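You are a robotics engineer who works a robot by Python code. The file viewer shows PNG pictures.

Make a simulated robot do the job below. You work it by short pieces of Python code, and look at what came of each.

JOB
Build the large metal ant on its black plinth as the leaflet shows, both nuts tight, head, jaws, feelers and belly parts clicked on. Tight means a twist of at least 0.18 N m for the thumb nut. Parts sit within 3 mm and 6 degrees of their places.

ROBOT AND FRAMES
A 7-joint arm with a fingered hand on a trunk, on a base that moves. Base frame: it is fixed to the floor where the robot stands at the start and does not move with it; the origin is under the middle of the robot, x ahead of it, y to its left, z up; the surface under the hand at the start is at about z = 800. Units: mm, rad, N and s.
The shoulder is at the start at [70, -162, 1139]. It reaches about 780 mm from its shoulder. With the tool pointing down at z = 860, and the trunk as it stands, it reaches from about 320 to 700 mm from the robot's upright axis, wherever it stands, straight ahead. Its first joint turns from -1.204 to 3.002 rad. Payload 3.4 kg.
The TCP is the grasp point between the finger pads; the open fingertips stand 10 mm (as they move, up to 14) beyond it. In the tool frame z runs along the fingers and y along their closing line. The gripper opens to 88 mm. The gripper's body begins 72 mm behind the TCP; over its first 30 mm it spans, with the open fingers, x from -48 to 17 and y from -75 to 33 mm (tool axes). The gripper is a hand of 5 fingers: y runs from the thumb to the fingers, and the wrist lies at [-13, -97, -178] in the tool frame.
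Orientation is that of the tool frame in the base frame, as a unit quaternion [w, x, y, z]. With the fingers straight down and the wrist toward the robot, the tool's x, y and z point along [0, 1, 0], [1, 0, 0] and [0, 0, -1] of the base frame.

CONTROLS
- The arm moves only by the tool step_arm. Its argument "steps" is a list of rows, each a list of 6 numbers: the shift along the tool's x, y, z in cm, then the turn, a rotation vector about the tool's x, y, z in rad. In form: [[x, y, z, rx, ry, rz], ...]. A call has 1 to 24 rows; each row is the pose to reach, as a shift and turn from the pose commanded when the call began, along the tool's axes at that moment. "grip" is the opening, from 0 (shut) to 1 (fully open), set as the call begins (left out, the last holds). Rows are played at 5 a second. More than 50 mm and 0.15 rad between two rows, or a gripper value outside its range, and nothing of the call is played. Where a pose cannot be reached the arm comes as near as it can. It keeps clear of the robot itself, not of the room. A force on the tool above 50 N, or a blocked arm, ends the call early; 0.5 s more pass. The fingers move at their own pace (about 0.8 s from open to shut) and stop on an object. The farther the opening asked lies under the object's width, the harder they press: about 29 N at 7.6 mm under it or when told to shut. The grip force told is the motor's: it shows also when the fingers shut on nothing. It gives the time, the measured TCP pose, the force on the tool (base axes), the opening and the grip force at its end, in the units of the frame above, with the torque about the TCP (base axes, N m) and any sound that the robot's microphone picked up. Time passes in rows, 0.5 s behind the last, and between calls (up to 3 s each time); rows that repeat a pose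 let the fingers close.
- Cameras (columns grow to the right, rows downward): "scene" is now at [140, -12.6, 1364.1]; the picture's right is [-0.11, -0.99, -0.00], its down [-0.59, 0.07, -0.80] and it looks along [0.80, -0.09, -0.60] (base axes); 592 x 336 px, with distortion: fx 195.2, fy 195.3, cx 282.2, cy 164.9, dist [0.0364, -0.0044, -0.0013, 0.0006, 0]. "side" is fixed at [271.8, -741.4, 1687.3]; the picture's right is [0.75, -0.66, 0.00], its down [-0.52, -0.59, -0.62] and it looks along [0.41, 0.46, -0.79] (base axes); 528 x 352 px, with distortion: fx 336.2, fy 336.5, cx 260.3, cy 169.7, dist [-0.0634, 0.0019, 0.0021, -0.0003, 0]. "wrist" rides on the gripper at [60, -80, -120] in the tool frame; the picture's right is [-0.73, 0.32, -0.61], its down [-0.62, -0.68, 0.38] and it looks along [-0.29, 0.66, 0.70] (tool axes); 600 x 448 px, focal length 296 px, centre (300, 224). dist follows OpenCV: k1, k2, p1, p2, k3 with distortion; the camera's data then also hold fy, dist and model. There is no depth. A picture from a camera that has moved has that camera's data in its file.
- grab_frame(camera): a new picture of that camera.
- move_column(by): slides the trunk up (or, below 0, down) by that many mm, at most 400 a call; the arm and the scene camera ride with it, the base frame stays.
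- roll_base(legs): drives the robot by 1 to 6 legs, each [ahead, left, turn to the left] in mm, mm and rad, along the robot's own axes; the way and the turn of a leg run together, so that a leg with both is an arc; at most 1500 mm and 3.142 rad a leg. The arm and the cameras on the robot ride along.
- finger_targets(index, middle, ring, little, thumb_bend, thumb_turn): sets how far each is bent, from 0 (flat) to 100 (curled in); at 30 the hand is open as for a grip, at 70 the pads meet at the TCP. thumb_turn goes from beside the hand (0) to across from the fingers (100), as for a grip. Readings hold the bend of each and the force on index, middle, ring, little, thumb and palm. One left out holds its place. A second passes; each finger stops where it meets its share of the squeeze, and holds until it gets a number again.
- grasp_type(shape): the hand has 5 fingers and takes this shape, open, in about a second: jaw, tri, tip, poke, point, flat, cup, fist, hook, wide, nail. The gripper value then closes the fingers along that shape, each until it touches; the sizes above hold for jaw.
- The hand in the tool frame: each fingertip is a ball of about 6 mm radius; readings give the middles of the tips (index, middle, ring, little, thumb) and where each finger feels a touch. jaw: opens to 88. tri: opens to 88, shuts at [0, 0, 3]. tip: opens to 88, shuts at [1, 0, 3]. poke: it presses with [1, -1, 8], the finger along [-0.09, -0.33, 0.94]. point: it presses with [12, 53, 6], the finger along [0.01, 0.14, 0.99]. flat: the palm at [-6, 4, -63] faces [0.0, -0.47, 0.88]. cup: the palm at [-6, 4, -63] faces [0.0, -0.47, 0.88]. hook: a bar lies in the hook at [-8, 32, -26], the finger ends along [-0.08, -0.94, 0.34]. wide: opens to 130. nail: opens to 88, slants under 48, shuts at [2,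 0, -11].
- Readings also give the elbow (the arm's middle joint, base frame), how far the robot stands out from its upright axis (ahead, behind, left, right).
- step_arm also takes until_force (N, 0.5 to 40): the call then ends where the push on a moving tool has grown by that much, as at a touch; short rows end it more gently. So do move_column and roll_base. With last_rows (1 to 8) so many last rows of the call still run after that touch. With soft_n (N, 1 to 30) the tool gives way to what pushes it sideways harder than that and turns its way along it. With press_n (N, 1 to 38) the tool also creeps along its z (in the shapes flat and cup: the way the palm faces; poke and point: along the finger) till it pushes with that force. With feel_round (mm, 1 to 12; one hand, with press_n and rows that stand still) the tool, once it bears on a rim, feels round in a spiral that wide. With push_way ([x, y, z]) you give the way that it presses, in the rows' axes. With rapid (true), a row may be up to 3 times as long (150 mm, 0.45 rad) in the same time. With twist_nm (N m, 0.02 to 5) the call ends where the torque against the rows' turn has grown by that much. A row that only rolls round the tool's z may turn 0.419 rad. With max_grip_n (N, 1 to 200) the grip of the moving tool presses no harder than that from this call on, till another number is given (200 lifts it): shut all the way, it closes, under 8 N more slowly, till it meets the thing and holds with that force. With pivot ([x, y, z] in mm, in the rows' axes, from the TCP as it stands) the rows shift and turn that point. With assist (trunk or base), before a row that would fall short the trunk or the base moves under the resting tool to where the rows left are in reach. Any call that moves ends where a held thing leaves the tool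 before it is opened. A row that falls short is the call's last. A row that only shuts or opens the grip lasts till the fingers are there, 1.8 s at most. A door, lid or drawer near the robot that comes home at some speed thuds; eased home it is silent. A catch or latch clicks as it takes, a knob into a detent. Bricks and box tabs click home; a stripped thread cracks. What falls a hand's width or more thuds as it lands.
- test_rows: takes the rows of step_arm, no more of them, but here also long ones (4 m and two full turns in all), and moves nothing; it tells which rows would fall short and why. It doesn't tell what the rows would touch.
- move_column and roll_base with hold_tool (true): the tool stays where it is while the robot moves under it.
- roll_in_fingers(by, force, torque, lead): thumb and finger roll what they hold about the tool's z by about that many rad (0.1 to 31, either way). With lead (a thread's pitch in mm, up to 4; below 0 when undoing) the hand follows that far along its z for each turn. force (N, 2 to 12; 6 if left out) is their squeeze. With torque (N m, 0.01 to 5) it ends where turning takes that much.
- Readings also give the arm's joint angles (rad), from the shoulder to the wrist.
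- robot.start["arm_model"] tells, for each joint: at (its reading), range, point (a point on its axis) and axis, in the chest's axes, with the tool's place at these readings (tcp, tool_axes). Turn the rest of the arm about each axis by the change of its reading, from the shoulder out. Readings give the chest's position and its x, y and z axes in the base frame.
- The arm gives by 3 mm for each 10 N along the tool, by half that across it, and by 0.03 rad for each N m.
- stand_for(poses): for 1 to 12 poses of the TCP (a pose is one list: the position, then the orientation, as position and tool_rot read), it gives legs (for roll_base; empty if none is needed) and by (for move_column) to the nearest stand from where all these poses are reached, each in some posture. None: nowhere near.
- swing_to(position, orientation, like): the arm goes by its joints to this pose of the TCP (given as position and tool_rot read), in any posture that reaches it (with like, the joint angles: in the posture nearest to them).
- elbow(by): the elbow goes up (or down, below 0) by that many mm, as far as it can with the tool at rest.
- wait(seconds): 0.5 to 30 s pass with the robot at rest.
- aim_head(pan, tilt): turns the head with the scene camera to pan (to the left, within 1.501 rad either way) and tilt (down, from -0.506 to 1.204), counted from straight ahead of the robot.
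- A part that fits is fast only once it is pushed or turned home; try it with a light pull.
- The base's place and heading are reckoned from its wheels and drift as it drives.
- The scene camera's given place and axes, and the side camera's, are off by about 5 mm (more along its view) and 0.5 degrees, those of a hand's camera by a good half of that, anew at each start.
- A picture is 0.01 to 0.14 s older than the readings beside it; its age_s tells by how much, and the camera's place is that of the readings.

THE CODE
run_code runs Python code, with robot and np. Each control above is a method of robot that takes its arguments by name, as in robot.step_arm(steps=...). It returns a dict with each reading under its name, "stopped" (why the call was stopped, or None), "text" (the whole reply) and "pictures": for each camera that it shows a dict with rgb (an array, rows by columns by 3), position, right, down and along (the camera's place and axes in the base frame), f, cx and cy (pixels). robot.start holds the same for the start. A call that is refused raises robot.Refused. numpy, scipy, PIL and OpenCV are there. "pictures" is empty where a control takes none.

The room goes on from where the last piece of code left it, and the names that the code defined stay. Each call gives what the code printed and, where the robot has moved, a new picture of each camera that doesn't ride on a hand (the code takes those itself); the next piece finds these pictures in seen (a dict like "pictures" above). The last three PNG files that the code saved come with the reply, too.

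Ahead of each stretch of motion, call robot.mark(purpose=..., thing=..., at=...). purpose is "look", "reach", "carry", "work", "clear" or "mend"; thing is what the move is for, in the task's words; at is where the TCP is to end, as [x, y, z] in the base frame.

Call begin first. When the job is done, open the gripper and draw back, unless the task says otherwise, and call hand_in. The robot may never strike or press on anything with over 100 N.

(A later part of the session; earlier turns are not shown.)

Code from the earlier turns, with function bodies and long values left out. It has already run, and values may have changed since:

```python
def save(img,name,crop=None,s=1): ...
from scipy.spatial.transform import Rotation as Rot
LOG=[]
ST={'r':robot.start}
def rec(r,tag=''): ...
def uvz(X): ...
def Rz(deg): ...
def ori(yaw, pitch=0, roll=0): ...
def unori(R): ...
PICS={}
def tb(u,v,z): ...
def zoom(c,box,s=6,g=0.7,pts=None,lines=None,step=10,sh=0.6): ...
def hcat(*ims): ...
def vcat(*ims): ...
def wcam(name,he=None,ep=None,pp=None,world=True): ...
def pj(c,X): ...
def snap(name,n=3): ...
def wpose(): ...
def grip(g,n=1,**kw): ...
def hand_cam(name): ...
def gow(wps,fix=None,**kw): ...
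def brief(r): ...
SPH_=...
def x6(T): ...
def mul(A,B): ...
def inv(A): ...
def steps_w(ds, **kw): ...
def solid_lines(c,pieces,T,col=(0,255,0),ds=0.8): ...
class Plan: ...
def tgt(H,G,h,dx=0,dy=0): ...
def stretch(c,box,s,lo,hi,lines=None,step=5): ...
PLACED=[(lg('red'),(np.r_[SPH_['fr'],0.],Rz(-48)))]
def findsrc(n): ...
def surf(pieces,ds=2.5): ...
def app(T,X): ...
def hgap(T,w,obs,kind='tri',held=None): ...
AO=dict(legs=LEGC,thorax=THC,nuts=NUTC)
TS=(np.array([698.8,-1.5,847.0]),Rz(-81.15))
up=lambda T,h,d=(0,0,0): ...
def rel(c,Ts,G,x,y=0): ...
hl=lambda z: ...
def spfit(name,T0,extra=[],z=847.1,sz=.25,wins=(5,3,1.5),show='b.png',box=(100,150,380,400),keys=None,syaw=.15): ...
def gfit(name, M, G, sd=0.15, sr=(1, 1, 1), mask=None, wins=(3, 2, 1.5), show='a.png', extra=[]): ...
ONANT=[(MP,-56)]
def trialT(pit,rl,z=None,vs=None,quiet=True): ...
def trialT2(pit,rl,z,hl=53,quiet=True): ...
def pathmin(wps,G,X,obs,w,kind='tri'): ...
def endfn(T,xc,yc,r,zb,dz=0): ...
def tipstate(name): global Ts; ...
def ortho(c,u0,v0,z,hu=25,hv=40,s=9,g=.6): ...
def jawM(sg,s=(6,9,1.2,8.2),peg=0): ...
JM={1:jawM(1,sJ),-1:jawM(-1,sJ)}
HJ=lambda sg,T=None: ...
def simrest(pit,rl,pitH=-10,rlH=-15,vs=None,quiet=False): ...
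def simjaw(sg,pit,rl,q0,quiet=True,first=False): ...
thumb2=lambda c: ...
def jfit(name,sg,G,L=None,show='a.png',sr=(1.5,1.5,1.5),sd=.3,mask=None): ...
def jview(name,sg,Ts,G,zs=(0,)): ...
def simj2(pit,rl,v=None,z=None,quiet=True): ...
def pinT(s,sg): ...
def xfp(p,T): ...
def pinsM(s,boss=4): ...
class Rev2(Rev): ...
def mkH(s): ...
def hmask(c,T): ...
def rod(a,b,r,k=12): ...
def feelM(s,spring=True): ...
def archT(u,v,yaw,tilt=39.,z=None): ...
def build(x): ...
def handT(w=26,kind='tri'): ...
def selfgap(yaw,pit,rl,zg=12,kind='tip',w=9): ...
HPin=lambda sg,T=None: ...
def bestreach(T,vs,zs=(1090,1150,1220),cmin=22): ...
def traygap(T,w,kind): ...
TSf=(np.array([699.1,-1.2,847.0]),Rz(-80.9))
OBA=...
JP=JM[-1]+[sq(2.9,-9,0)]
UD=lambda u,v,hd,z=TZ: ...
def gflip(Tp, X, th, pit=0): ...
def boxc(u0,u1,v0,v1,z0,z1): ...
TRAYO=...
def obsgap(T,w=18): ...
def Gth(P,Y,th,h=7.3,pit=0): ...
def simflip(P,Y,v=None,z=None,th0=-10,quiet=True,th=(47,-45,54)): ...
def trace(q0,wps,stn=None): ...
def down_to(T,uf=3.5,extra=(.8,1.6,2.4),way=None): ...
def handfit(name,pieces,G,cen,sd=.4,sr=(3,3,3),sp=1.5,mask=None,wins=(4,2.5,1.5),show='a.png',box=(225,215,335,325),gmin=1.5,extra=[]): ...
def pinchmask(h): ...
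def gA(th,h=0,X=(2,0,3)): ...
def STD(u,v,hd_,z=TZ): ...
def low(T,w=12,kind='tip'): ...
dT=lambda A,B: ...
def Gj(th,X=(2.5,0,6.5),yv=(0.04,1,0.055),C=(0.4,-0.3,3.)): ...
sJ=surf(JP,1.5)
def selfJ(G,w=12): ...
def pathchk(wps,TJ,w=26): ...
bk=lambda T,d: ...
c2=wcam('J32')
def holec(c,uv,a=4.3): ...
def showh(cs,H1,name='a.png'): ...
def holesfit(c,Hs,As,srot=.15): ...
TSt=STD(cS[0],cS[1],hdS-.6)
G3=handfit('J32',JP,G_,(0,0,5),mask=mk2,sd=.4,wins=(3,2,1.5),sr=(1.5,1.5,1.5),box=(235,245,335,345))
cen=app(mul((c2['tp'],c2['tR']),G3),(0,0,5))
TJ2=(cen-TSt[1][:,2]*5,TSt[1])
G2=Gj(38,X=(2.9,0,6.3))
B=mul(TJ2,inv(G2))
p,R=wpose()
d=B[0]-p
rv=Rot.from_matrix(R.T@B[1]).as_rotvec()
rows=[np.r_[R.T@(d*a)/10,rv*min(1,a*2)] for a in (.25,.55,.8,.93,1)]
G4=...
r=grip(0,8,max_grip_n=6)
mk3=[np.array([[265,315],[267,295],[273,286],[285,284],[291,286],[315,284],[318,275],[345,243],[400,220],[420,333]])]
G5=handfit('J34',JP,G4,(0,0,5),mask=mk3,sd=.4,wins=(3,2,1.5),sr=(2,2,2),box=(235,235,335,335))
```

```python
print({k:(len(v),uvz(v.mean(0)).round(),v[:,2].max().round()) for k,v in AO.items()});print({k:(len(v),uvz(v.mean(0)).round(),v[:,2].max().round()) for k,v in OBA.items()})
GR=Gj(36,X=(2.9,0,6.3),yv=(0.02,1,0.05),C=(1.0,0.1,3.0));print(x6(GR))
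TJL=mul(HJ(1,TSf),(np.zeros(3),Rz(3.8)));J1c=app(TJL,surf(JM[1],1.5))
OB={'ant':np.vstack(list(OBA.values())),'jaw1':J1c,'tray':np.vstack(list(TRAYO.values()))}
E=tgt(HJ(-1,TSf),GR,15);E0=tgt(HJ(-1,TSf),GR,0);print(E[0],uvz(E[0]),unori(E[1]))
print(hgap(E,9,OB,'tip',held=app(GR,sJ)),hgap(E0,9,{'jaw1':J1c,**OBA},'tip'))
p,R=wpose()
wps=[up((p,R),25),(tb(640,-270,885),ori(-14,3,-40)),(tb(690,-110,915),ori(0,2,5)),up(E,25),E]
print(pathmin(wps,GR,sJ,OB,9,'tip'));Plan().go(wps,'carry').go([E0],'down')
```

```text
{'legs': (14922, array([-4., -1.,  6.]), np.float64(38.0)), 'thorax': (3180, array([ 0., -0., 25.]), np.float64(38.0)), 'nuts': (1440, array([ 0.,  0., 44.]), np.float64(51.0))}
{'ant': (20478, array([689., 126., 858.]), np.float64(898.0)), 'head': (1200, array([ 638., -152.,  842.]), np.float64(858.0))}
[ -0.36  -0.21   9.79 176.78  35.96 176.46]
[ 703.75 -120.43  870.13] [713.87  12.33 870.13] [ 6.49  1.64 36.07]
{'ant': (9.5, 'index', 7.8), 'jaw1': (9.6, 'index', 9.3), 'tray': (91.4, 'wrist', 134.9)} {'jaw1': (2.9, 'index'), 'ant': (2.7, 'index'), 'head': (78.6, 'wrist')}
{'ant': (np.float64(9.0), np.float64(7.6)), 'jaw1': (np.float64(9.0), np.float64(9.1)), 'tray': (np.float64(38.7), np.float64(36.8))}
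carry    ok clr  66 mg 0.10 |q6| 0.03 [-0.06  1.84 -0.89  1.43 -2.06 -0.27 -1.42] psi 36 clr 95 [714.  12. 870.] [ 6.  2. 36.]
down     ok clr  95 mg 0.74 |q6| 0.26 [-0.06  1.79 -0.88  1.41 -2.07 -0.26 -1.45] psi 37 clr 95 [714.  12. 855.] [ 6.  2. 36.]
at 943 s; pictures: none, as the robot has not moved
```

```python
robot.mark(purpose='carry',thing='right jaw',at=[float(a) for a in E0[0]])
wps=[(*up((p,R),25),12),(tb(640,-270,885),ori(-14,3,-40)),(tb(690,-110,915),ori(0,2,5)),up(E,25),(*E,10)]
r=gow(wps,v=28,w=.09,fix=0);print(r['fingertips'])
c=snap('J35');G6=handfit('J35',JP,GR,(0,0,5),mask=mk3,sd=.4,wins=(3,2,1.5),sr=(2,2,2),box=(235,235,335,335));print(x6(G6),app(G6,(2.9,0,6.3)))
save(c['rgb'],'b.png')
```

```text
t 949.4 F [-0.5, -1.3, 0.2] T [0.02, -0.02, 0.02] w 5.1 ff 6.3 [6.9, 0.0, 0.0, 0.0, 6.9, 0.0] q [0.126, 1.834, -1.023, 1.475, -2.115, -0.227, -1.422]
   > touch: [[-0.3, 6.4, 3.5], -, -, -, [0.2, -5.8, 3.0]]
   world [ 704.28 -121.58  868.4 ] [ 6.49  1.8  35.87] err [ 0.51 -1.16 -1.73] psi 39 clear 97
[[1.3, 9.9, 4.0], [-7.1, -2.4, -50.7], [-20.8, -3.8, -55.0], [-31.1, -4.1, -58.5], [0.3, -10.1, 2.9]]
handfit [ 0.17  0.12 -0.14  0.02  1.46  0.11] centre [2.75 0.05 5.61] [176.9  34.5 176.6]
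[ -0.09  -0.09   9.72 176.86  34.5  176.63] [1.1  0.22 2.9 ]
at 949 s; pictures: scene, side, a.png, b.png
```

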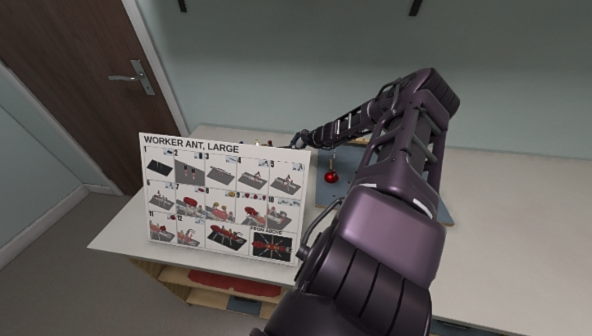

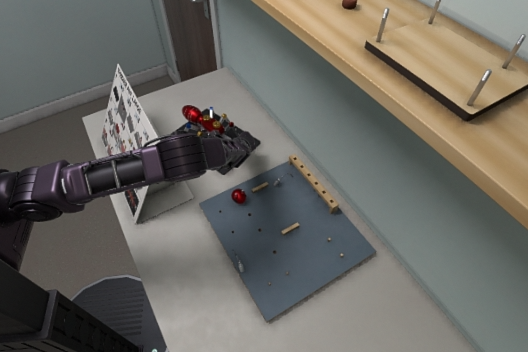

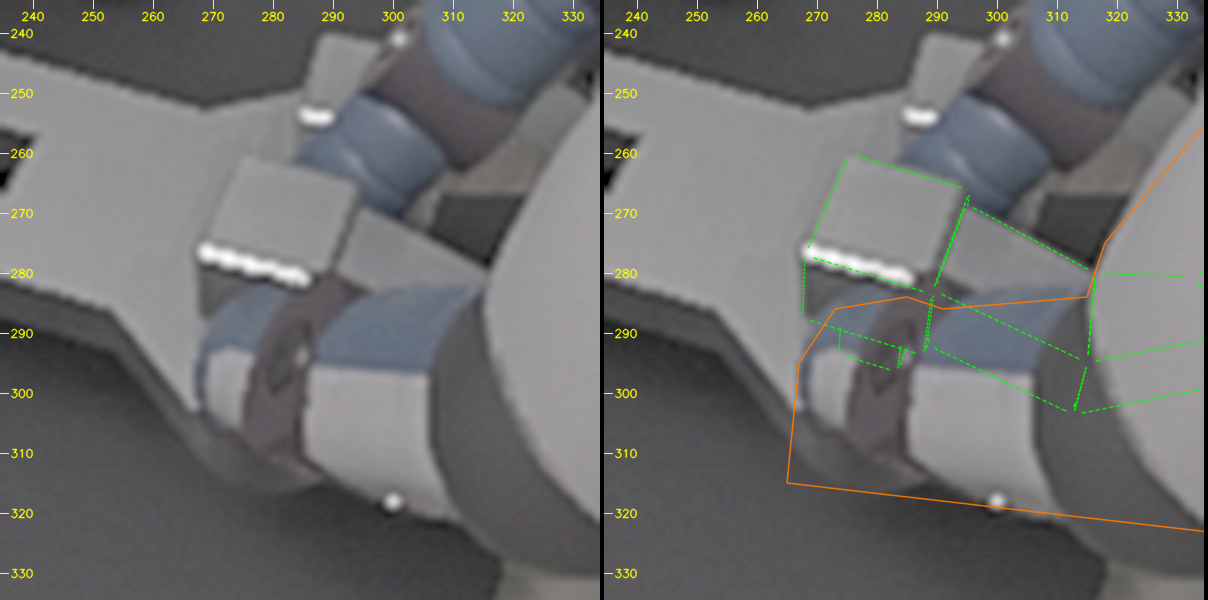

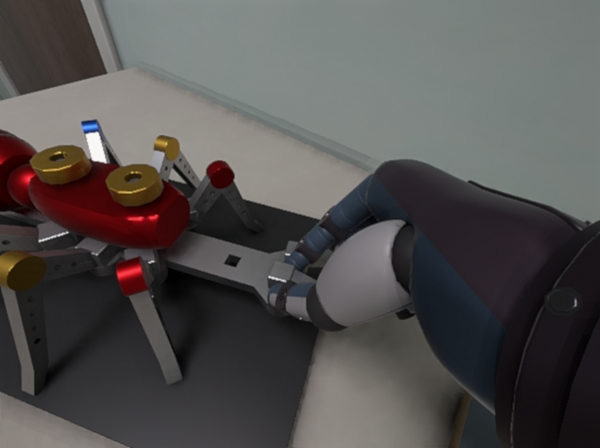

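```python
print(SPH_)
c=wcam('J35')
ex=[np.array([[266,255],[285,236],[330,205],[340,330],[262,320]])]
Ts=spfit('J35',TSf,extra=ex,box=(130,200,340,340),syaw=.3);print(x6(Ts))
E_=rel(c,Ts,G6,113,-14)
```

```text
{'b3': (-116.5, 0), 'b2': (-84, 0), 'b1': (-56, 0), 'rt': (-24, 0), 'rh': (24, 0), 'head': (76, 0), 'jl': (113, 14), 'jr': (113, -14), 'fl': (30, 21.9), 'ml': (0, 21.9), 'hl': (-30, 21.9), 'fr': (30, -21.9), 'mr': (0, -21.9), 'hr': (-30, -21.9)}
edgefit n 169 median 0.07 x [699.02  -3.28 848.03 -80.99  -0.01   0.04] sd [0.44 0.39 0.76 0.15 0.2  0.22]
[699.02  -3.28 848.03 -80.99  -0.01   0.04]
   part in hole frame [-0.94  1.1  12.43  0.11  1.25  0.23] peg tip [-1.16  1.14  2.43]
at 949 s; pictures: b.png
```

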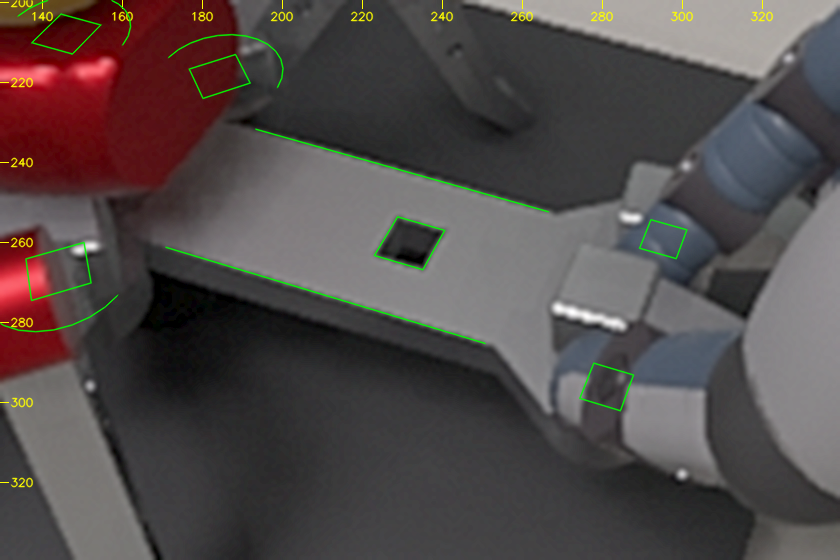

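```python
for k in PICS:
    if k.startswith('J') and k[1:].isdigit() and int(k[1:])<18:
        c_=wcam(k);print(k,c_['r']['time_s'],c_['tp'].round(1),unori(c_['tR']).round(1),c_['r']['force'])
def circ(T,x,z,r,n=40): a=np.linspace(0,2*np.pi,n);return app(T,np.c_[x+r*np.cos(a),r*np.sin(a),0*a+z])
c=wcam('J35');d=app(Ts,(100,-5,0))-c['position'];d/=np.linalg.norm(d);L=[]
for zz,col in ((848,(0,255,0)),(845.3,(255,0,255))):
    T_=(Ts[0]+d*(zz-Ts[0][2])/d[2],Ts[1]);L+=[(pj(c,circ(T_,x_,50.5,r_)),col) for x_ in (-24,24) for r_ in (3.5,12)]
save(zoom(c,(20,130,180,220),7,lines=L),'a.png')
```

```text
J1 866.3 [ 529.2 -262.3  851.6] [-10.4  -4.8  -6.3] [0.2, 0.0, -0.3]
J2 868.8 [ 531.  -262.7  826.2] [-10.4  -4.6  -6.2] [0.3, -0.5, 1.7]
J3 870.5 [ 529.4 -259.4  829.8] [-10.2  -4.6  -6. ] [3.0, 1.5, 3.9]
J4 872.7 [ 528.4 -262.8  828.4] [-10.6   2.9  -6.1] [0.6, 0.2, -1.0]
J5 874.5 [ 529.8 -261.5  825.8] [-10.5   2.8  -6.1] [0.3, -0.2, 3.0]
J6 876.6 [ 528.5 -262.1  826. ] [-10.6   2.9  -6.1] [2.2, -0.3, 0.2]
J7 878.6 [ 527.5 -259.7  853.3] [-10.6   2.9  -6.1] [-0.3, -0.6, 0.0]
J8 881.9 [ 731.8 -112.6  877.8] [ 7.3  3.4 -7. ] [0.3, 0.3, -0.5]
J9 883.4 [ 730.  -110.8  868.1] [ 8.5  3.2 -6.9] [0.3, 0.1, 0.4]
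J10 885.7 [ 730.8 -109.9  857.9] [ 8.5  3.2 -6.9] [0.8, 0.6, 0.6]
J11 887.4 [ 731.6 -111.5  856.8] [ 8.6  3.3 -6.9] [-2.0, 1.1, 4.3]
J12 892.6 [ 731.9 -110.5  905.6] [ 8.6  3.3 -7. ] [0.0, -0.7, -0.3]
J13 897.3 [ 514.5 -339.   852.2] [-10.4   2.9  -5. ] [0.2, -0.4, -0.7]
J14 899.6 [ 514.  -340.5  826.8] [-10.4   2.9  -5. ] [0.3, 0.1, 3.1]
J15 901.8 [ 514.  -341.8  827.6] [-10.4   2.9  -5. ] [-1.7, 0.0, 0.8]
J16 903.8 [ 514.4 -340.5  851.6] [-10.4   2.9  -5. ] [0.3, -0.7, -0.1]
J17 905.1 [ 570.4 -336.2  885.9] [-10.1   2.7  -5. ] [0.1, -0.4, 0.5]
at 949 s; pictures: a.png
```

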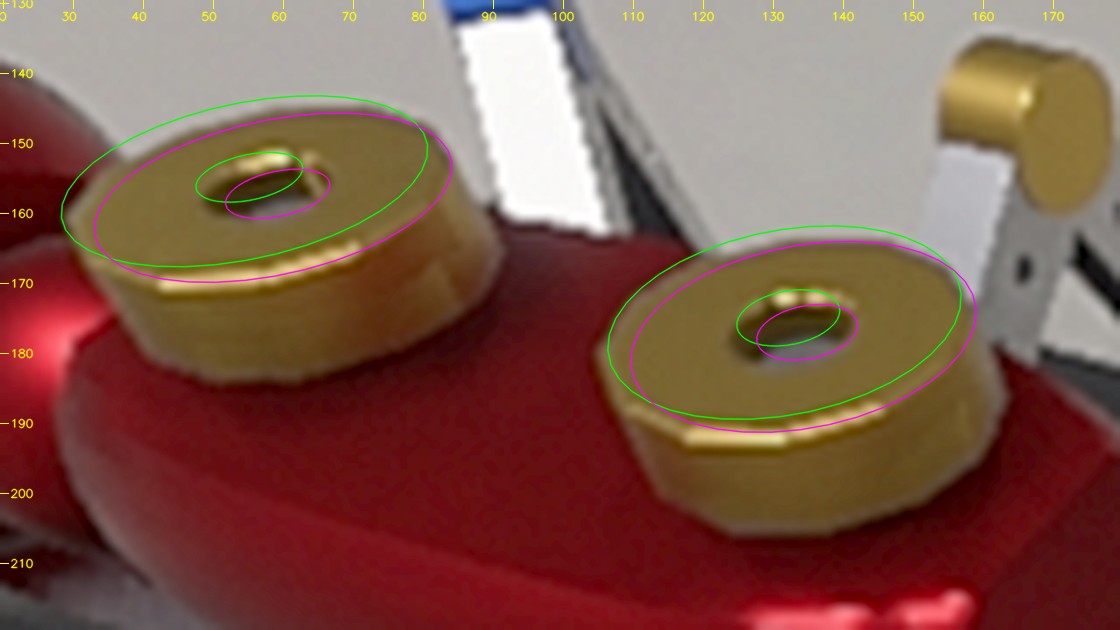

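```python
Ts=(Ts[0]+d*(847.5-Ts[0][2])/d[2],Ts[1]);GR=G6;E_=rel(c,Ts,GR,113,-14);H=HJ(-1,Ts)
tip_=app(E_,(0,0,-9.5));dxy=-tip_[:2]
r=steps_w([H[1]@np.r_[dxy*f,-z] for f,z in ((1,.8),(1,2),(1,3),(1,4),(1,5.2),(1,6.5),(1,8),(1,9.5))],until_force=3.5);print(r['fingertips'])
c=snap('J36');G7=handfit('J36',JP,GR,(0,0,5),mask=mk3,sd=.4,wins=(3,2,1.5),sr=(2,2,2),box=(235,235,335,335));print(x6(G7))
Ts1=spfit('J36',Ts,extra=ex,box=(130,200,340,340),syaw=.3);E_=rel(c,Ts1,G7,113,-14)
```

```text
part in hole frame [-0.81  0.77 12.95  0.11  1.25  0.23] peg tip [-1.03  0.81  2.96]
t 951.2 F [0.2, 0.2, 2.4] T [-0.01, 0.0, 0.02] w 4.9 ff 5.4 [4.9, 0.0, 0.1, 0.1, 5.0, 0.0] q [0.136, 1.813, -1.038, 1.461, -2.107, -0.23, -1.445]
   > touch: [[1.2, 5.8, 3.3], -, -, -, [1.0, -6.2, 2.3]]
   moved [-0.06 -1.5  -7.6 ] world [ 704.22 -123.08  860.8 ] [ 6.67  1.77 35.79] clear 98
[[0.3, 7.3, 3.2], [-7.1, -2.4, -50.7], [-20.8, -3.8, -55.0], [-31.1, -4.1, -58.5], [0.9, -6.7, 1.0]]
handfit [ 0.66  0.65 -0.11 -2.14  1.73 -0.24] centre [3.41 0.71 5.5 ] [179.5  32.9 177.9]
[  0.69   0.54   9.7  179.52  32.87 177.89]
Traceback (most recent call last):
  File "code549", line 5, in <module>
    Ts1=spfit('J36',Ts,extra=ex,box=(130,200,340,340),syaw=.3);E_=rel(c,Ts1,G7,113,-14)
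TypeError: circ() missing 1 required positional argument: 'r'
at 951 s; pictures: scene, side, a.png
```

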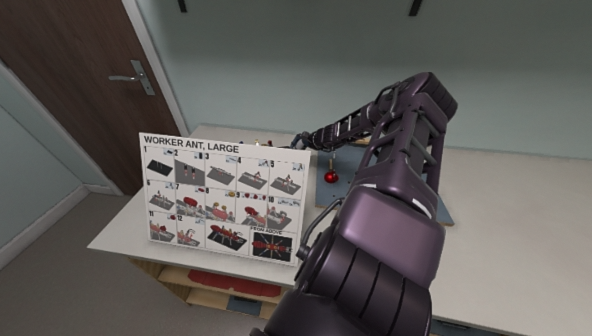

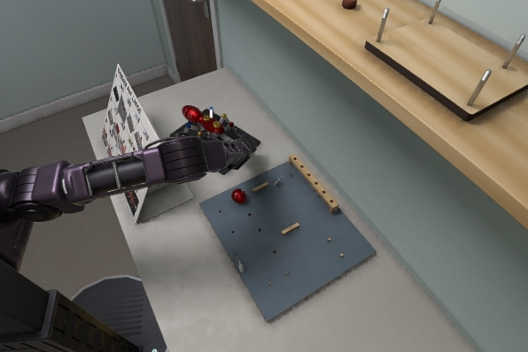

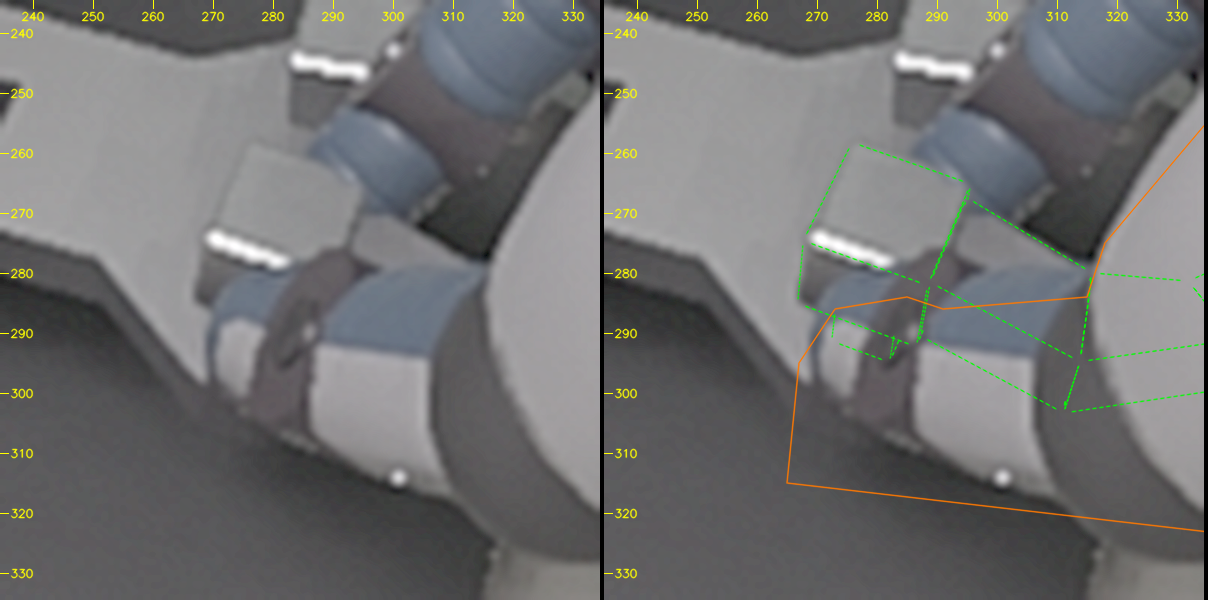

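```python
circ3=circ
import glob,re
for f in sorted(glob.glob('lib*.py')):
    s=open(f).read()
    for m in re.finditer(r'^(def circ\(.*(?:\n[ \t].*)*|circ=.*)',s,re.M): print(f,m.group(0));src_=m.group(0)
```

```text
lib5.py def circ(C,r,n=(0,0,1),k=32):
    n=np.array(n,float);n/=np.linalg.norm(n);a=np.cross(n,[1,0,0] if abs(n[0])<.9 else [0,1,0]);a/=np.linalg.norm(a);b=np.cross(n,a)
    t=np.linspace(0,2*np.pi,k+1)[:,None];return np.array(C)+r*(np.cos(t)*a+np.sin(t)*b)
at 951 s; pictures: none, as the robot has not moved
```

```python
exec(src_,globals())
c=wcam('J36');ex=[np.array([[264,250],[280,226],[330,200],[340,330],[262,320]])]
Ts1=spfit('J36',Ts,extra=ex,box=(130,200,340,340),syaw=.3,z=847.5);print(x6(Ts1));E_=rel(c,Ts1,G7,113,-14)
h=hand_cam('J36');b=(250,225,320,305)
L=solid_lines(c,JM[1][:1],HJ(1,Ts1),col=(255,255,0),ds=.5)+solid_lines(c,JM[-1][:1],HJ(-1,Ts1),col=(255,0,255),ds=.5)
save(hcat(stretch(c,b,8,10,200),stretch(c,b,8,10,200,lines=L)),'a.png')
```

```text
edgefit n 162 median 0.06 x [698.83  -3.48 847.59 -80.74  -0.03   0.02] sd [0.29 0.27 0.44 0.17 0.21 0.19]
[698.83  -3.48 847.59 -80.74  -0.03   0.02]
   part in hole frame [-0.28  1.14  5.71 -2.1   2.94 -0.07] peg tip [-0.79  1.15 -4.28]
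at 951 s; pictures: b.png, a.png
```

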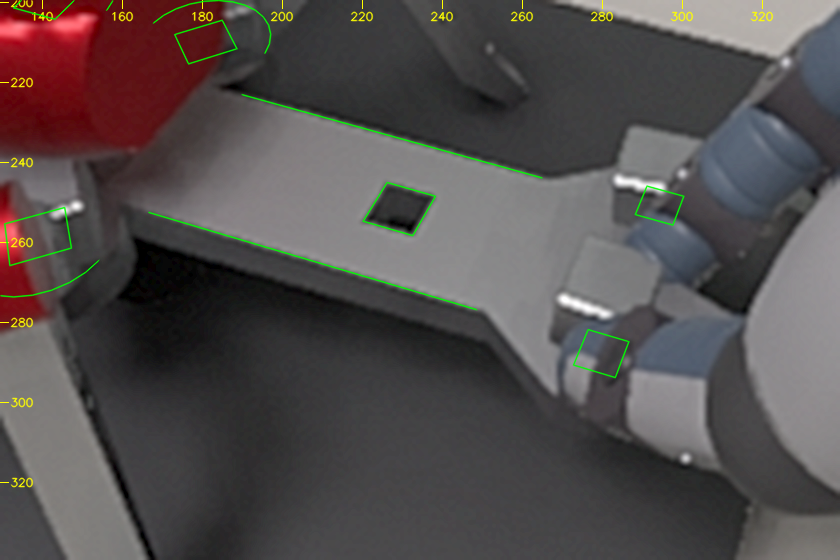

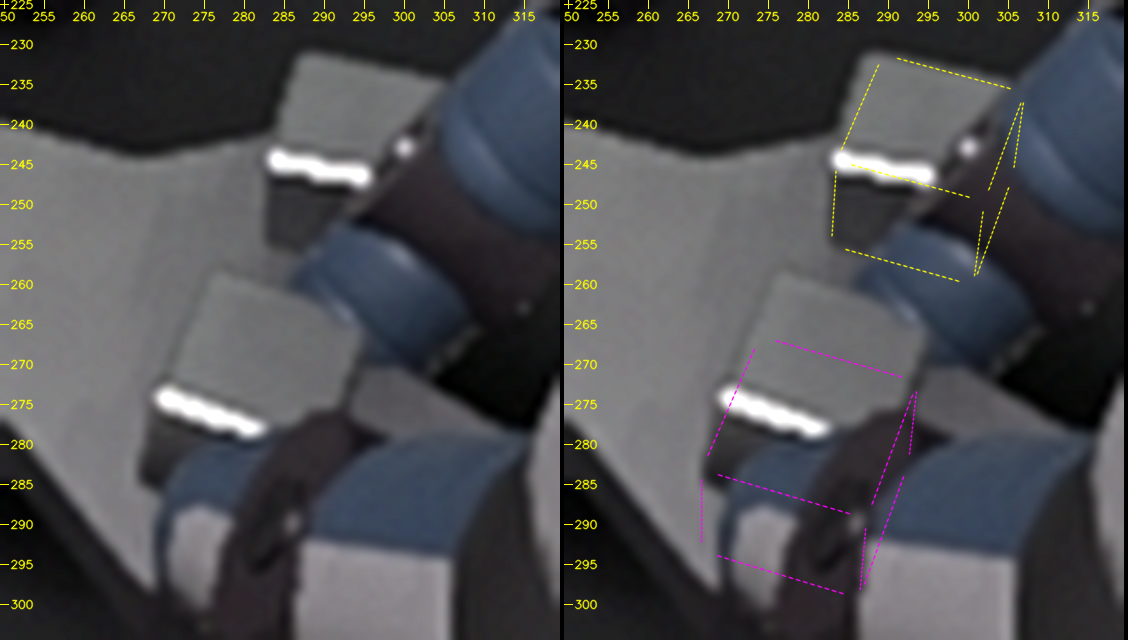

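```python
for t_,r_ in LOG:
    if 883<r_.get('time_s',0)<893: print(r_['time_s'],r_['position'],r_['force'],r_['stopped'],[l for l in r_['text'].split('\n') if 'heard' in l or 'stopp' in l or 'mean' in l])
print(ST['r']['text'])
```

```text
883.4 [722.9, -124.5, 868.1] [0.3, 0.1, 0.4] None []
885.7 [723.7, -123.6, 857.9] [0.8, 0.6, 0.6] None []
887.4 [724.4, -125.3, 856.8] [-2.0, 1.1, 4.3] stopped in row 5: the force on the tool changed by as much as was asked; the commanded pose now lies on the row's line, as far along as the tool got ['heard: snap', "stopped in row 5: the force on the tool changed by as much as was asked; the commanded pose now lies on the row's line, as far along as the tool got"]
888.8 [724.8, -125.9, 856.8] [-1.2, 0.1, -4.7] None ['mean force: [-0.8, 0.7, -5.11]']
892.6 [724.8, -124.3, 905.6] [0.0, -0.7, -0.3] None []
time_s: 951.2
position: [697.2, -134.2, 860.8]
tool_rot: [-0.217, 0.638, 0.706, 0.218]
force: [0.2, 0.2, 2.4]
ft_torque: [-0.01, 0.0, 0.02]
gripper_width: 4.9
finger_force: 5.4
shape: tip
bend: [69.0, 100.0, 100.0, 100.0, 68.0, 100.0]
finger forces: [4.9, 0.0, 0.1, 0.1, 5.0, 0.0]
fingertips: [[0.3, 7.3, 3.2], [-7.1, -2.4, -50.7], [-20.8, -3.8, -55.0], [-31.1, -4.1, -58.5], [0.9, -6.7, 1.0]]
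touch: [[1.2, 5.8, 3.3], -, -, -, [1.0, -6.2, 2.3]]
joint angles: [0.136, 1.813, -1.038, 1.461, -2.107, -0.23, -1.445]
elbow: [423.2, -318.6, 1177.4]
joints allow a turn about the tool's z of: [1.745, -1.222]
trunk travel left (down, up): [-612.0, 328.0]
robot x, y, heading: [-3.3, -112.7, 0.953]
stands out: [403.0, 261.0, 261.0, 650.0]
chest position: [1.7, -113.9, 1125.1]
chest axes: [[0.5798, 0.8148, 0.0005], [-0.8147, 0.5798, 0.0025], [0.0018, -0.0018, 1.0]]
head pan, tilt: [-1.0, 0.749]
at 951 s; pictures: none, as the robot has not moved
```

```python
H=HJ(-1,Ts1)
r=steps_w([H[1]@np.array(a) for a in ((0,.4,.6),(0,.9,.7),(0,1.3,.7),(0,1.3,.7),(0,1.3,.7))]);print(r['fingertips'])
c=snap('J37');G8=handfit('J37',JP,G7,(0,0,5),mask=mk3,sd=.4,wins=(3,2,1.5),sr=(2,2,2),box=(235,235,335,335));print(x6(G8))
Ts2=spfit('J37',Ts1,extra=ex,box=(130,200,340,340),syaw=.3,z=847.5,show=None);print(x6(Ts2));E_=rel(c,Ts2,G8,113,-14)
L=solid_lines(c,JM[1][:1],HJ(1,Ts2),col=(255,255,0),ds=.5)+solid_lines(c,JM[-1][:1],HJ(-1,Ts2),col=(255,0,255),ds=.5)
save(hcat(stretch(c,b,8,10,200),stretch(c,b,8,10,200,lines=L)),'b.png')
```

```text
t 952.3 F [0.9, -0.5, 1.7] T [0.02, -0.01, 0.01] w 3.9 ff 6.4 [4.8, 0.0, 0.1, 0.0, 4.9, 0.1] q [0.133, 1.813, -1.035, 1.459, -2.11, -0.232, -1.44]
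   > mean force: [0.38, -0.19, 2.08]
   > touch: [[0.7, 7.1, 3.4], -, -, -, [0.8, -5.2, 2.2]]
   moved [0.3  0.01 0.  ] world [ 704.52 -123.08  860.8 ] [ 6.67  1.77 35.79] clear 98
[[0.8, 7.7, 2.8], [-7.1, -2.4, -50.7], [-21.7, -4.1, -55.2], [-31.1, -4.1, -58.5], [0.3, -5.8, 2.4]]
handfit [ 0.15  0.38 -0.2   1.52  0.27  0.91] centre [3.56 1.09 5.3 ] [177.7  32.5 177.8]
[  0.87   1.     9.51 177.73  32.53 177.83]
edgefit n 163 median 0.06 x [699.01  -3.35 847.64 -80.81  -0.06   0.04] sd [0.3  0.29 0.47 0.18 0.23 0.2 ]
[699.01  -3.35 847.64 -80.81  -0.06   0.04]
   part in hole frame [-0.13  1.82  5.89 -0.51  3.23  0.89] peg tip [-0.69  1.98 -4.09]
at 952 s; pictures: scene, side, a.png, b.png
```

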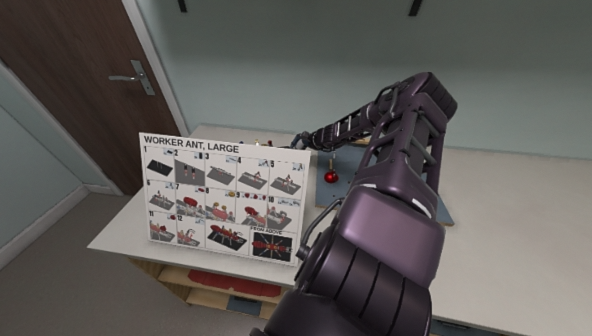

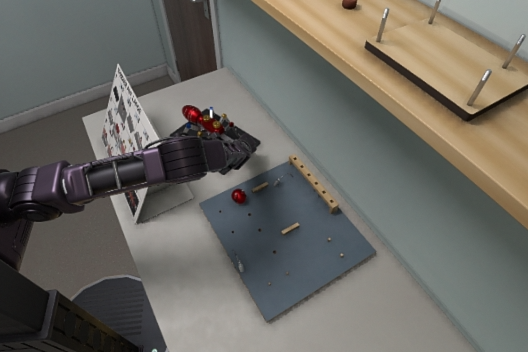

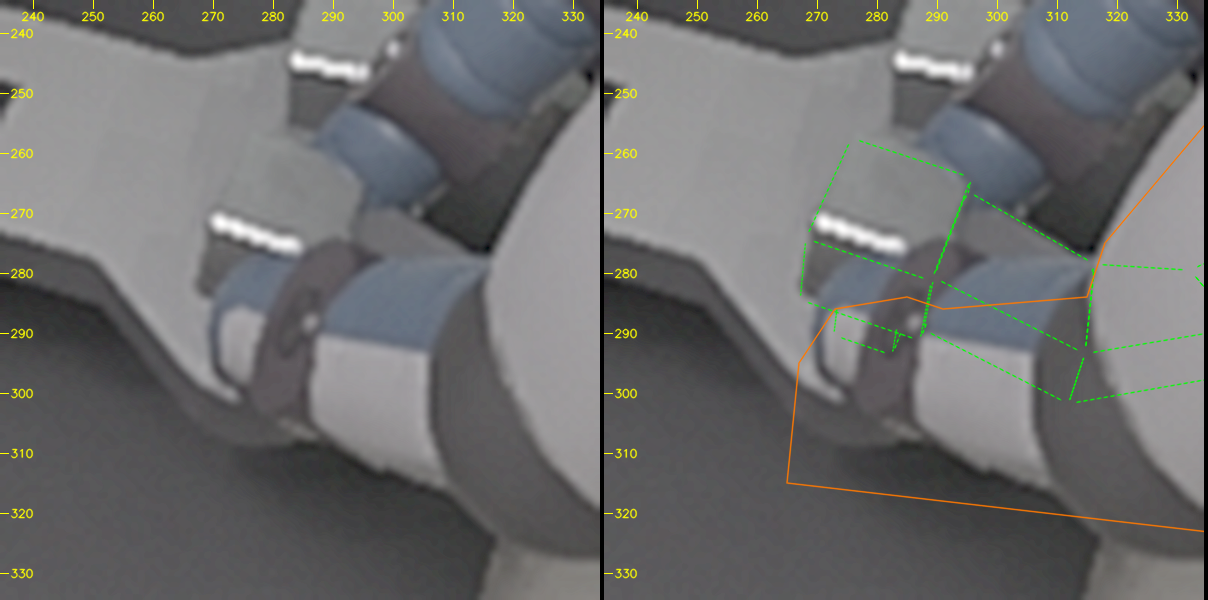

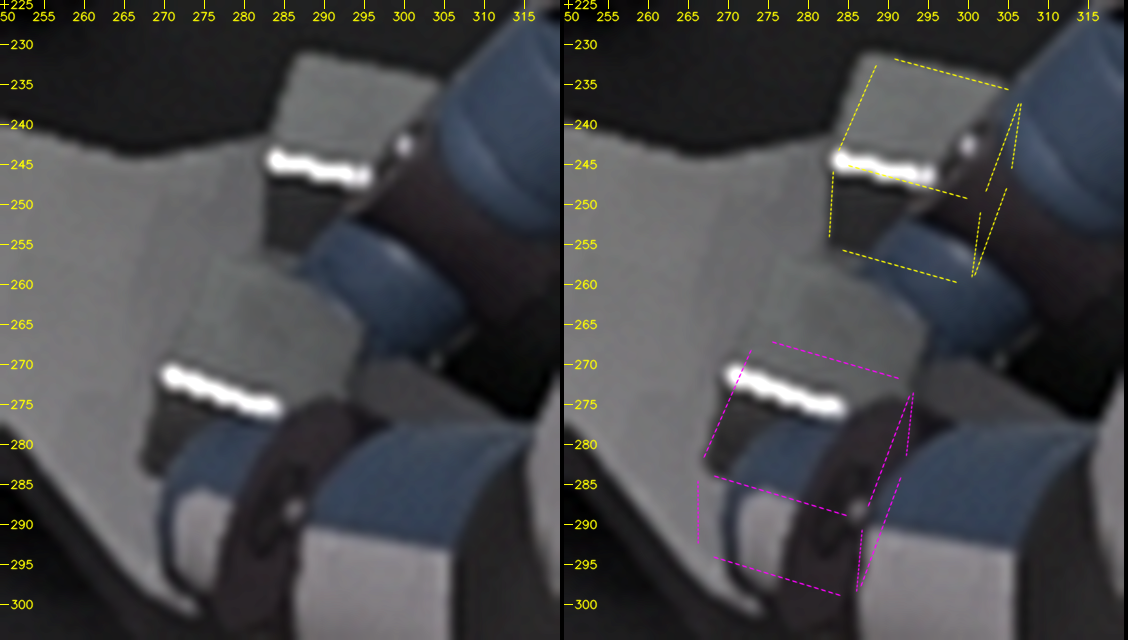

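```python
robot.mark(purpose='mend',thing='right jaw (peg caught on the rim)',at=[float(a) for a in wpose()[0]+[0,0,6]])
r=steps_w([H[1]@np.array(a) for a in ((0,-.5,2),(0,-1.3,4),(0,-2.2,6))]);print(r['fingertips'])
c=snap('J38');G9=handfit('J38',JP,G6,(0,0,5),mask=mk3,sd=.4,wins=(3,2,1.5),sr=(2,2,2),box=(235,235,335,335));print(x6(G9))
Ts3=spfit('J38',Ts1,extra=ex,box=(130,200,340,340),syaw=.3,z=847.,show=None);print(x6(Ts3));E_=rel(c,Ts3,G9,113,-14)
L=solid_lines(c,JM[1][:1],HJ(1,Ts3),col=(255,255,0),ds=.5)+solid_lines(c,JM[-1][:1],HJ(-1,Ts3),col=(255,0,255),ds=.5)
save(hcat(stretch(c,b,8,10,200),stretch(c,b,8,10,200,lines=L)),'b.png')
```

```text
t 953.4 F [0.2, -0.5, -0.6] T [-0.01, -0.02, -0.04] w 4.1 ff 5.6 [5.0, 0.0, 0.0, 0.0, 5.0, 0.0] q [0.143, 1.829, -1.042, 1.478, -2.1, -0.225, -1.445]
   > touch: [[0.8, 6.7, 2.9], -, -, -, [0.1, -5.3, 1.8]]
   moved [-2.9   0.13  6.4 ] world [ 701.62 -122.95  867.2 ] [ 6.49  1.8  35.71] clear 98
[[0.3, 7.2, 2.5], [-7.1, -2.4, -50.7], [-21.7, -4.1, -55.2], [-31.1, -4.1, -58.5], [0.3, -7.2, 2.1]]
handfit [-0.07  0.1   0.01  1.66 -1.88  0.35] centre [2.68 0.15 5.62] [174.7  36.3 175.7]
[ -0.29   0.05   9.64 174.67  36.26 175.73]
edgefit n 164 median 0.06 x [699.13  -2.87 847.07 -80.91  -0.03   1.44] sd [0.33 0.32 0.52 0.16 0.21 0.5 ]
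[699.13  -2.87 847.07 -80.91  -0.03   1.44]
   part in hole frame [ 0.6  -1.65 12.48  1.7  -0.72 -0.8 ] peg tip [ 0.73 -1.79  2.48]
at 953 s; pictures: scene, side, a.png, b.png
```

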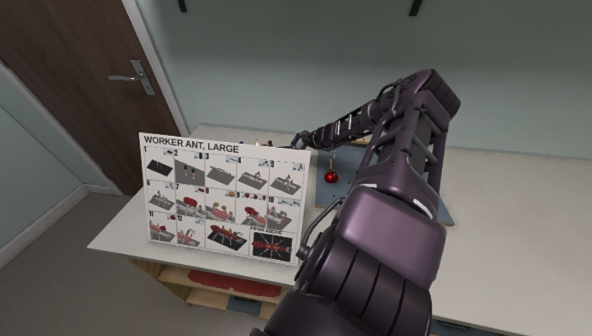

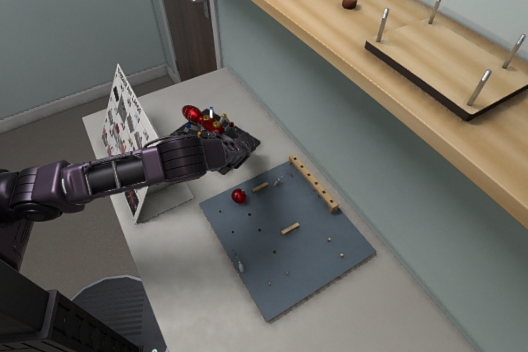

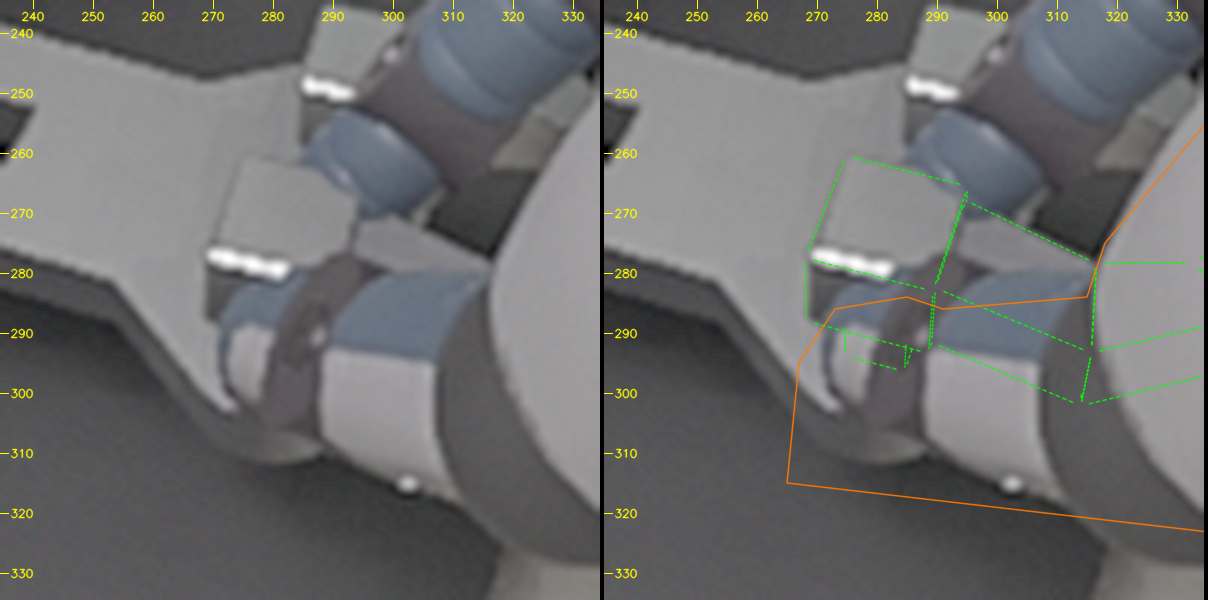

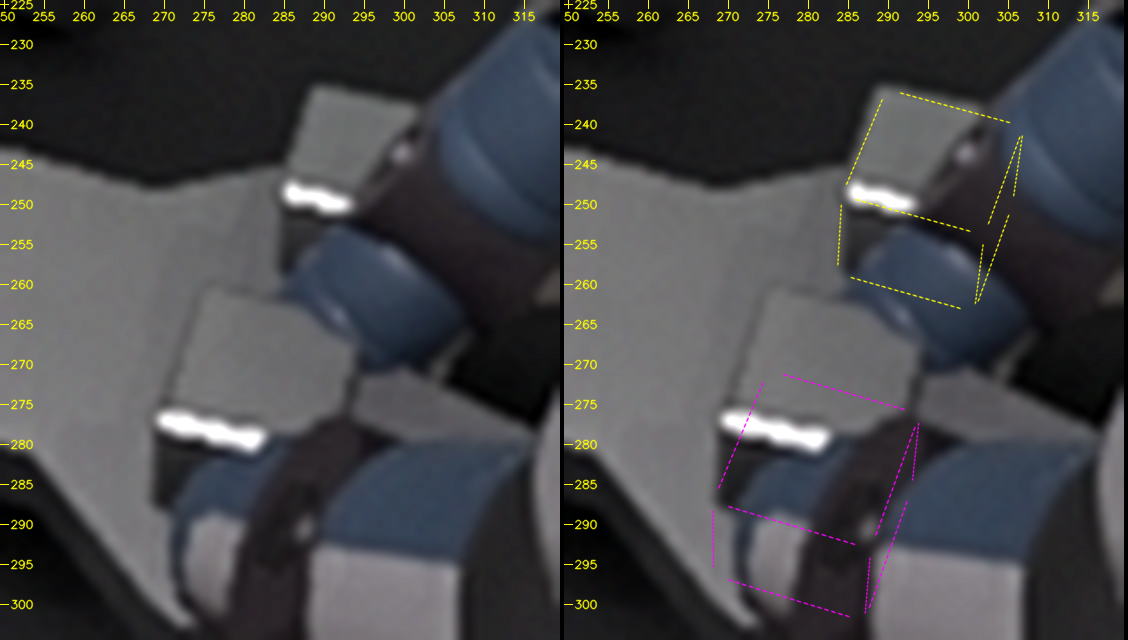

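```python
c=snap('J39',12);h=hand_cam('J39');b=(260,250,320,295)
save(vcat(stretch(h,b,18,85,135),stretch(h,b,18,10,110)),'a.png')
```

```text
at 953 s; pictures: a.png
```

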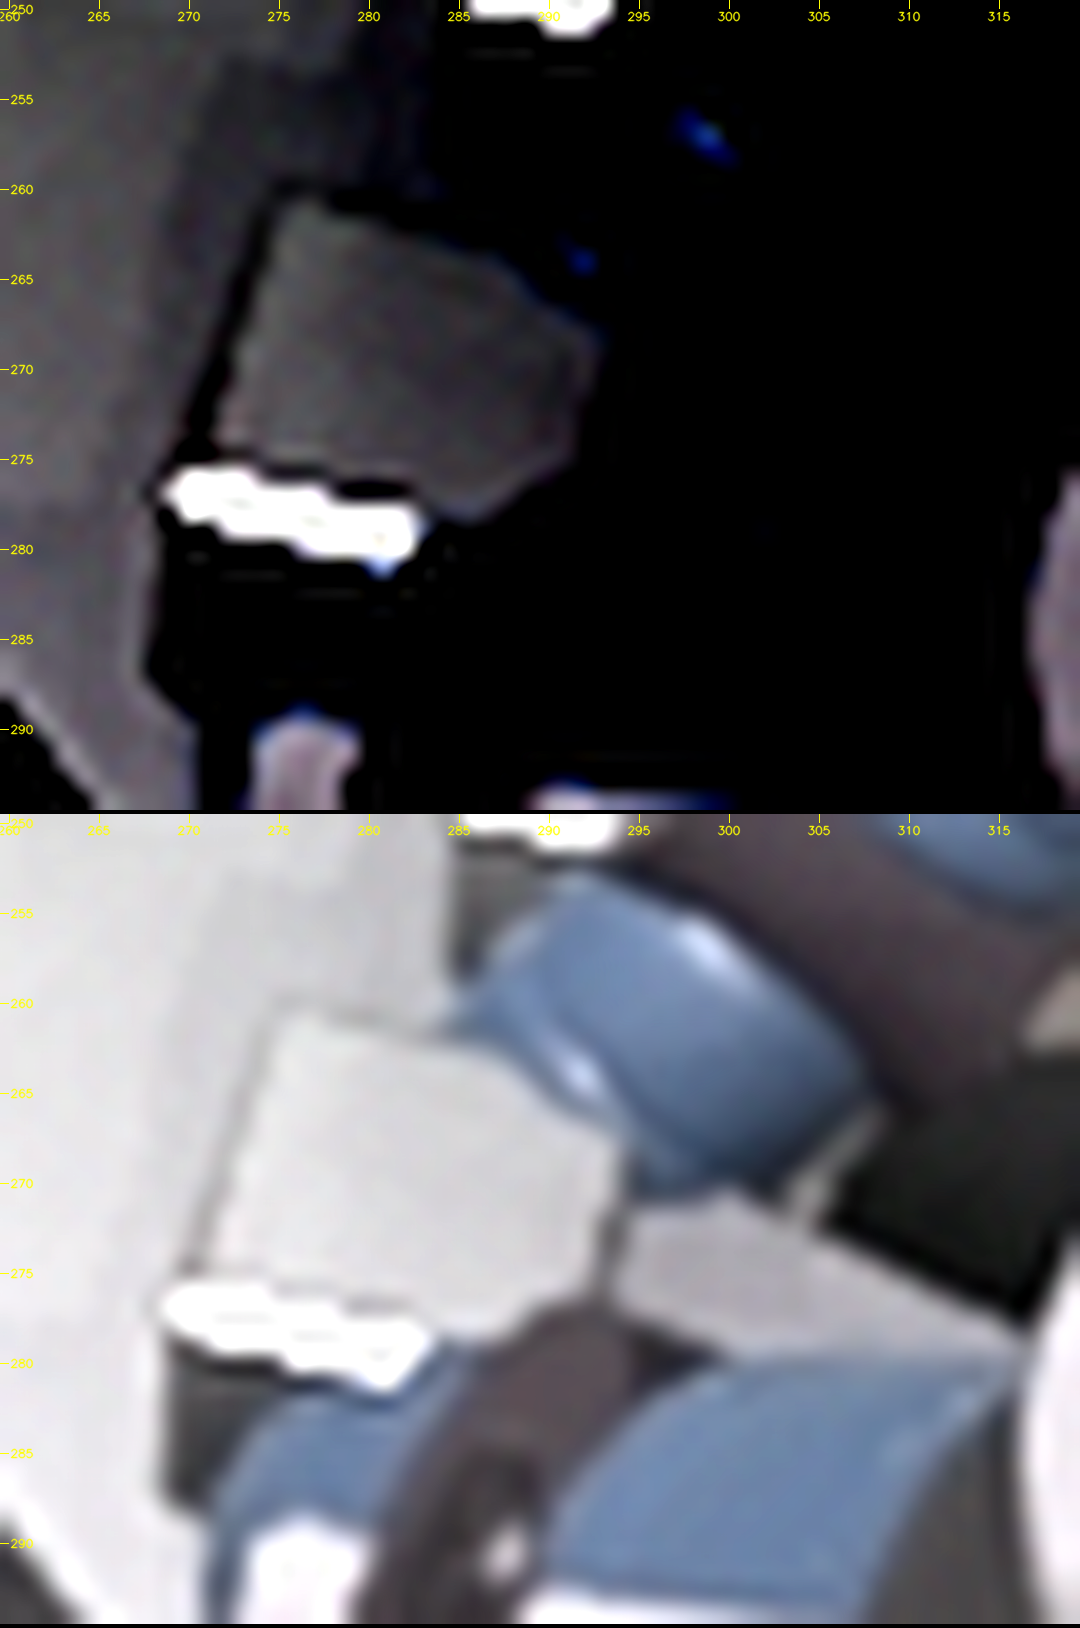

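```python
from scipy.optimize import least_squares
def linefit(h,G,obs,ycen,sy=.3,sr=6):
    cen=np.array([0,0,6.]);C=app(G,cen)
    def mk(x): R=G[1]@Rot.from_euler('ZYX',x[3:6],degrees=True).as_matrix();return (C+x[:3]-R@cen,R)
    def f(x):
        T=mk(x);o=[]
        for A,B_,pts,s in obs:
            a,b_=pj(h,app(T,[A,B_]));t=(b_-a)/np.linalg.norm(b_-a);n=np.array([-t[1],t[0]]);o+=[(np.array(p_)-a)@n/s for p_ in pts]
        return np.r_[o,(app(T,cen)[1]-ycen)/sy,x[3:]/sr]
    s=least_squares(f,np.zeros(6));cov=np.linalg.inv(s.jac.T@s.jac);print('res',s.fun.round(1),'\nx',s.x.round(2),'sd',np.sqrt(np.diag(cov)).round(2));return mk(s.x)
a_=5.45
obs=[((-a_,a_,9.9),(a_,a_,9.9),[(275,259.8),(285,261.9)],.3),((-a_,a_,9.9),(-a_,-a_,9.9),[(274.5,260.5),(270.3,274.5)],.3),((-a_,-a_,9.8),(a_,-a_,9.8),[(269.5,276.7),(282,279.3)],.3),
     ((-5.55,-5.55,10),(-5.55,-5.55,0),[(268.7,279),(268.4,286.5)],.3),((5.65,-5,9.6),(5.65,5,9.6),[(294.4,268),(292.8,275.5)],.4),((5.65,4.72,9.16),(18.3,1.63,9.16),[(300,270.6),(316,278.3)],.5),((-5.65,-5.65,0),(5.65,-5.65,0),[(269.5,288.2)],.5)]
G10=linefit(h,G9,obs,.4);print(x6(G10))
c=wcam('J39');Ts3=spfit('J39',Ts1,extra=ex+[np.array([[240,270],[270,270],[270,300],[240,300]])],box=(130,200,340,340),syaw=.3,z=846.8);print(x6(Ts3));E_=rel(c,Ts3,G10,113,-14)
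save(stretch(h,b,14,10,130,lines=solid_lines(h,JP,G10,ds=.3)),'a.png')
```

```text
res [-0.2 -1.9  1.4 -0.6  0.9 -1.4  0.7 -1.4 -0.2  0.9  1.8  1.7  1.3 -0.2  0.4  0.7 -0.2] 
x [ 0.4   0.18 -0.44  2.34  4.32 -1.34] sd [0.2  0.28 0.44 0.95 1.25 1.18]
[  0.47   0.04   9.43 172.31  31.75 172.99]
edgefit n 155 median 0.06 x [699.25  -2.77 846.87 -80.91  -0.03   1.55] sd [0.33 0.32 0.52 0.16 0.21 0.52]
[699.25  -2.77 846.87 -80.91  -0.03   1.55]
   part in hole frame [ 0.18 -1.75 13.33  3.97  3.64 -2.28] peg tip [-0.43 -2.19  3.35]
at 953 s; pictures: b.png, a.png
```

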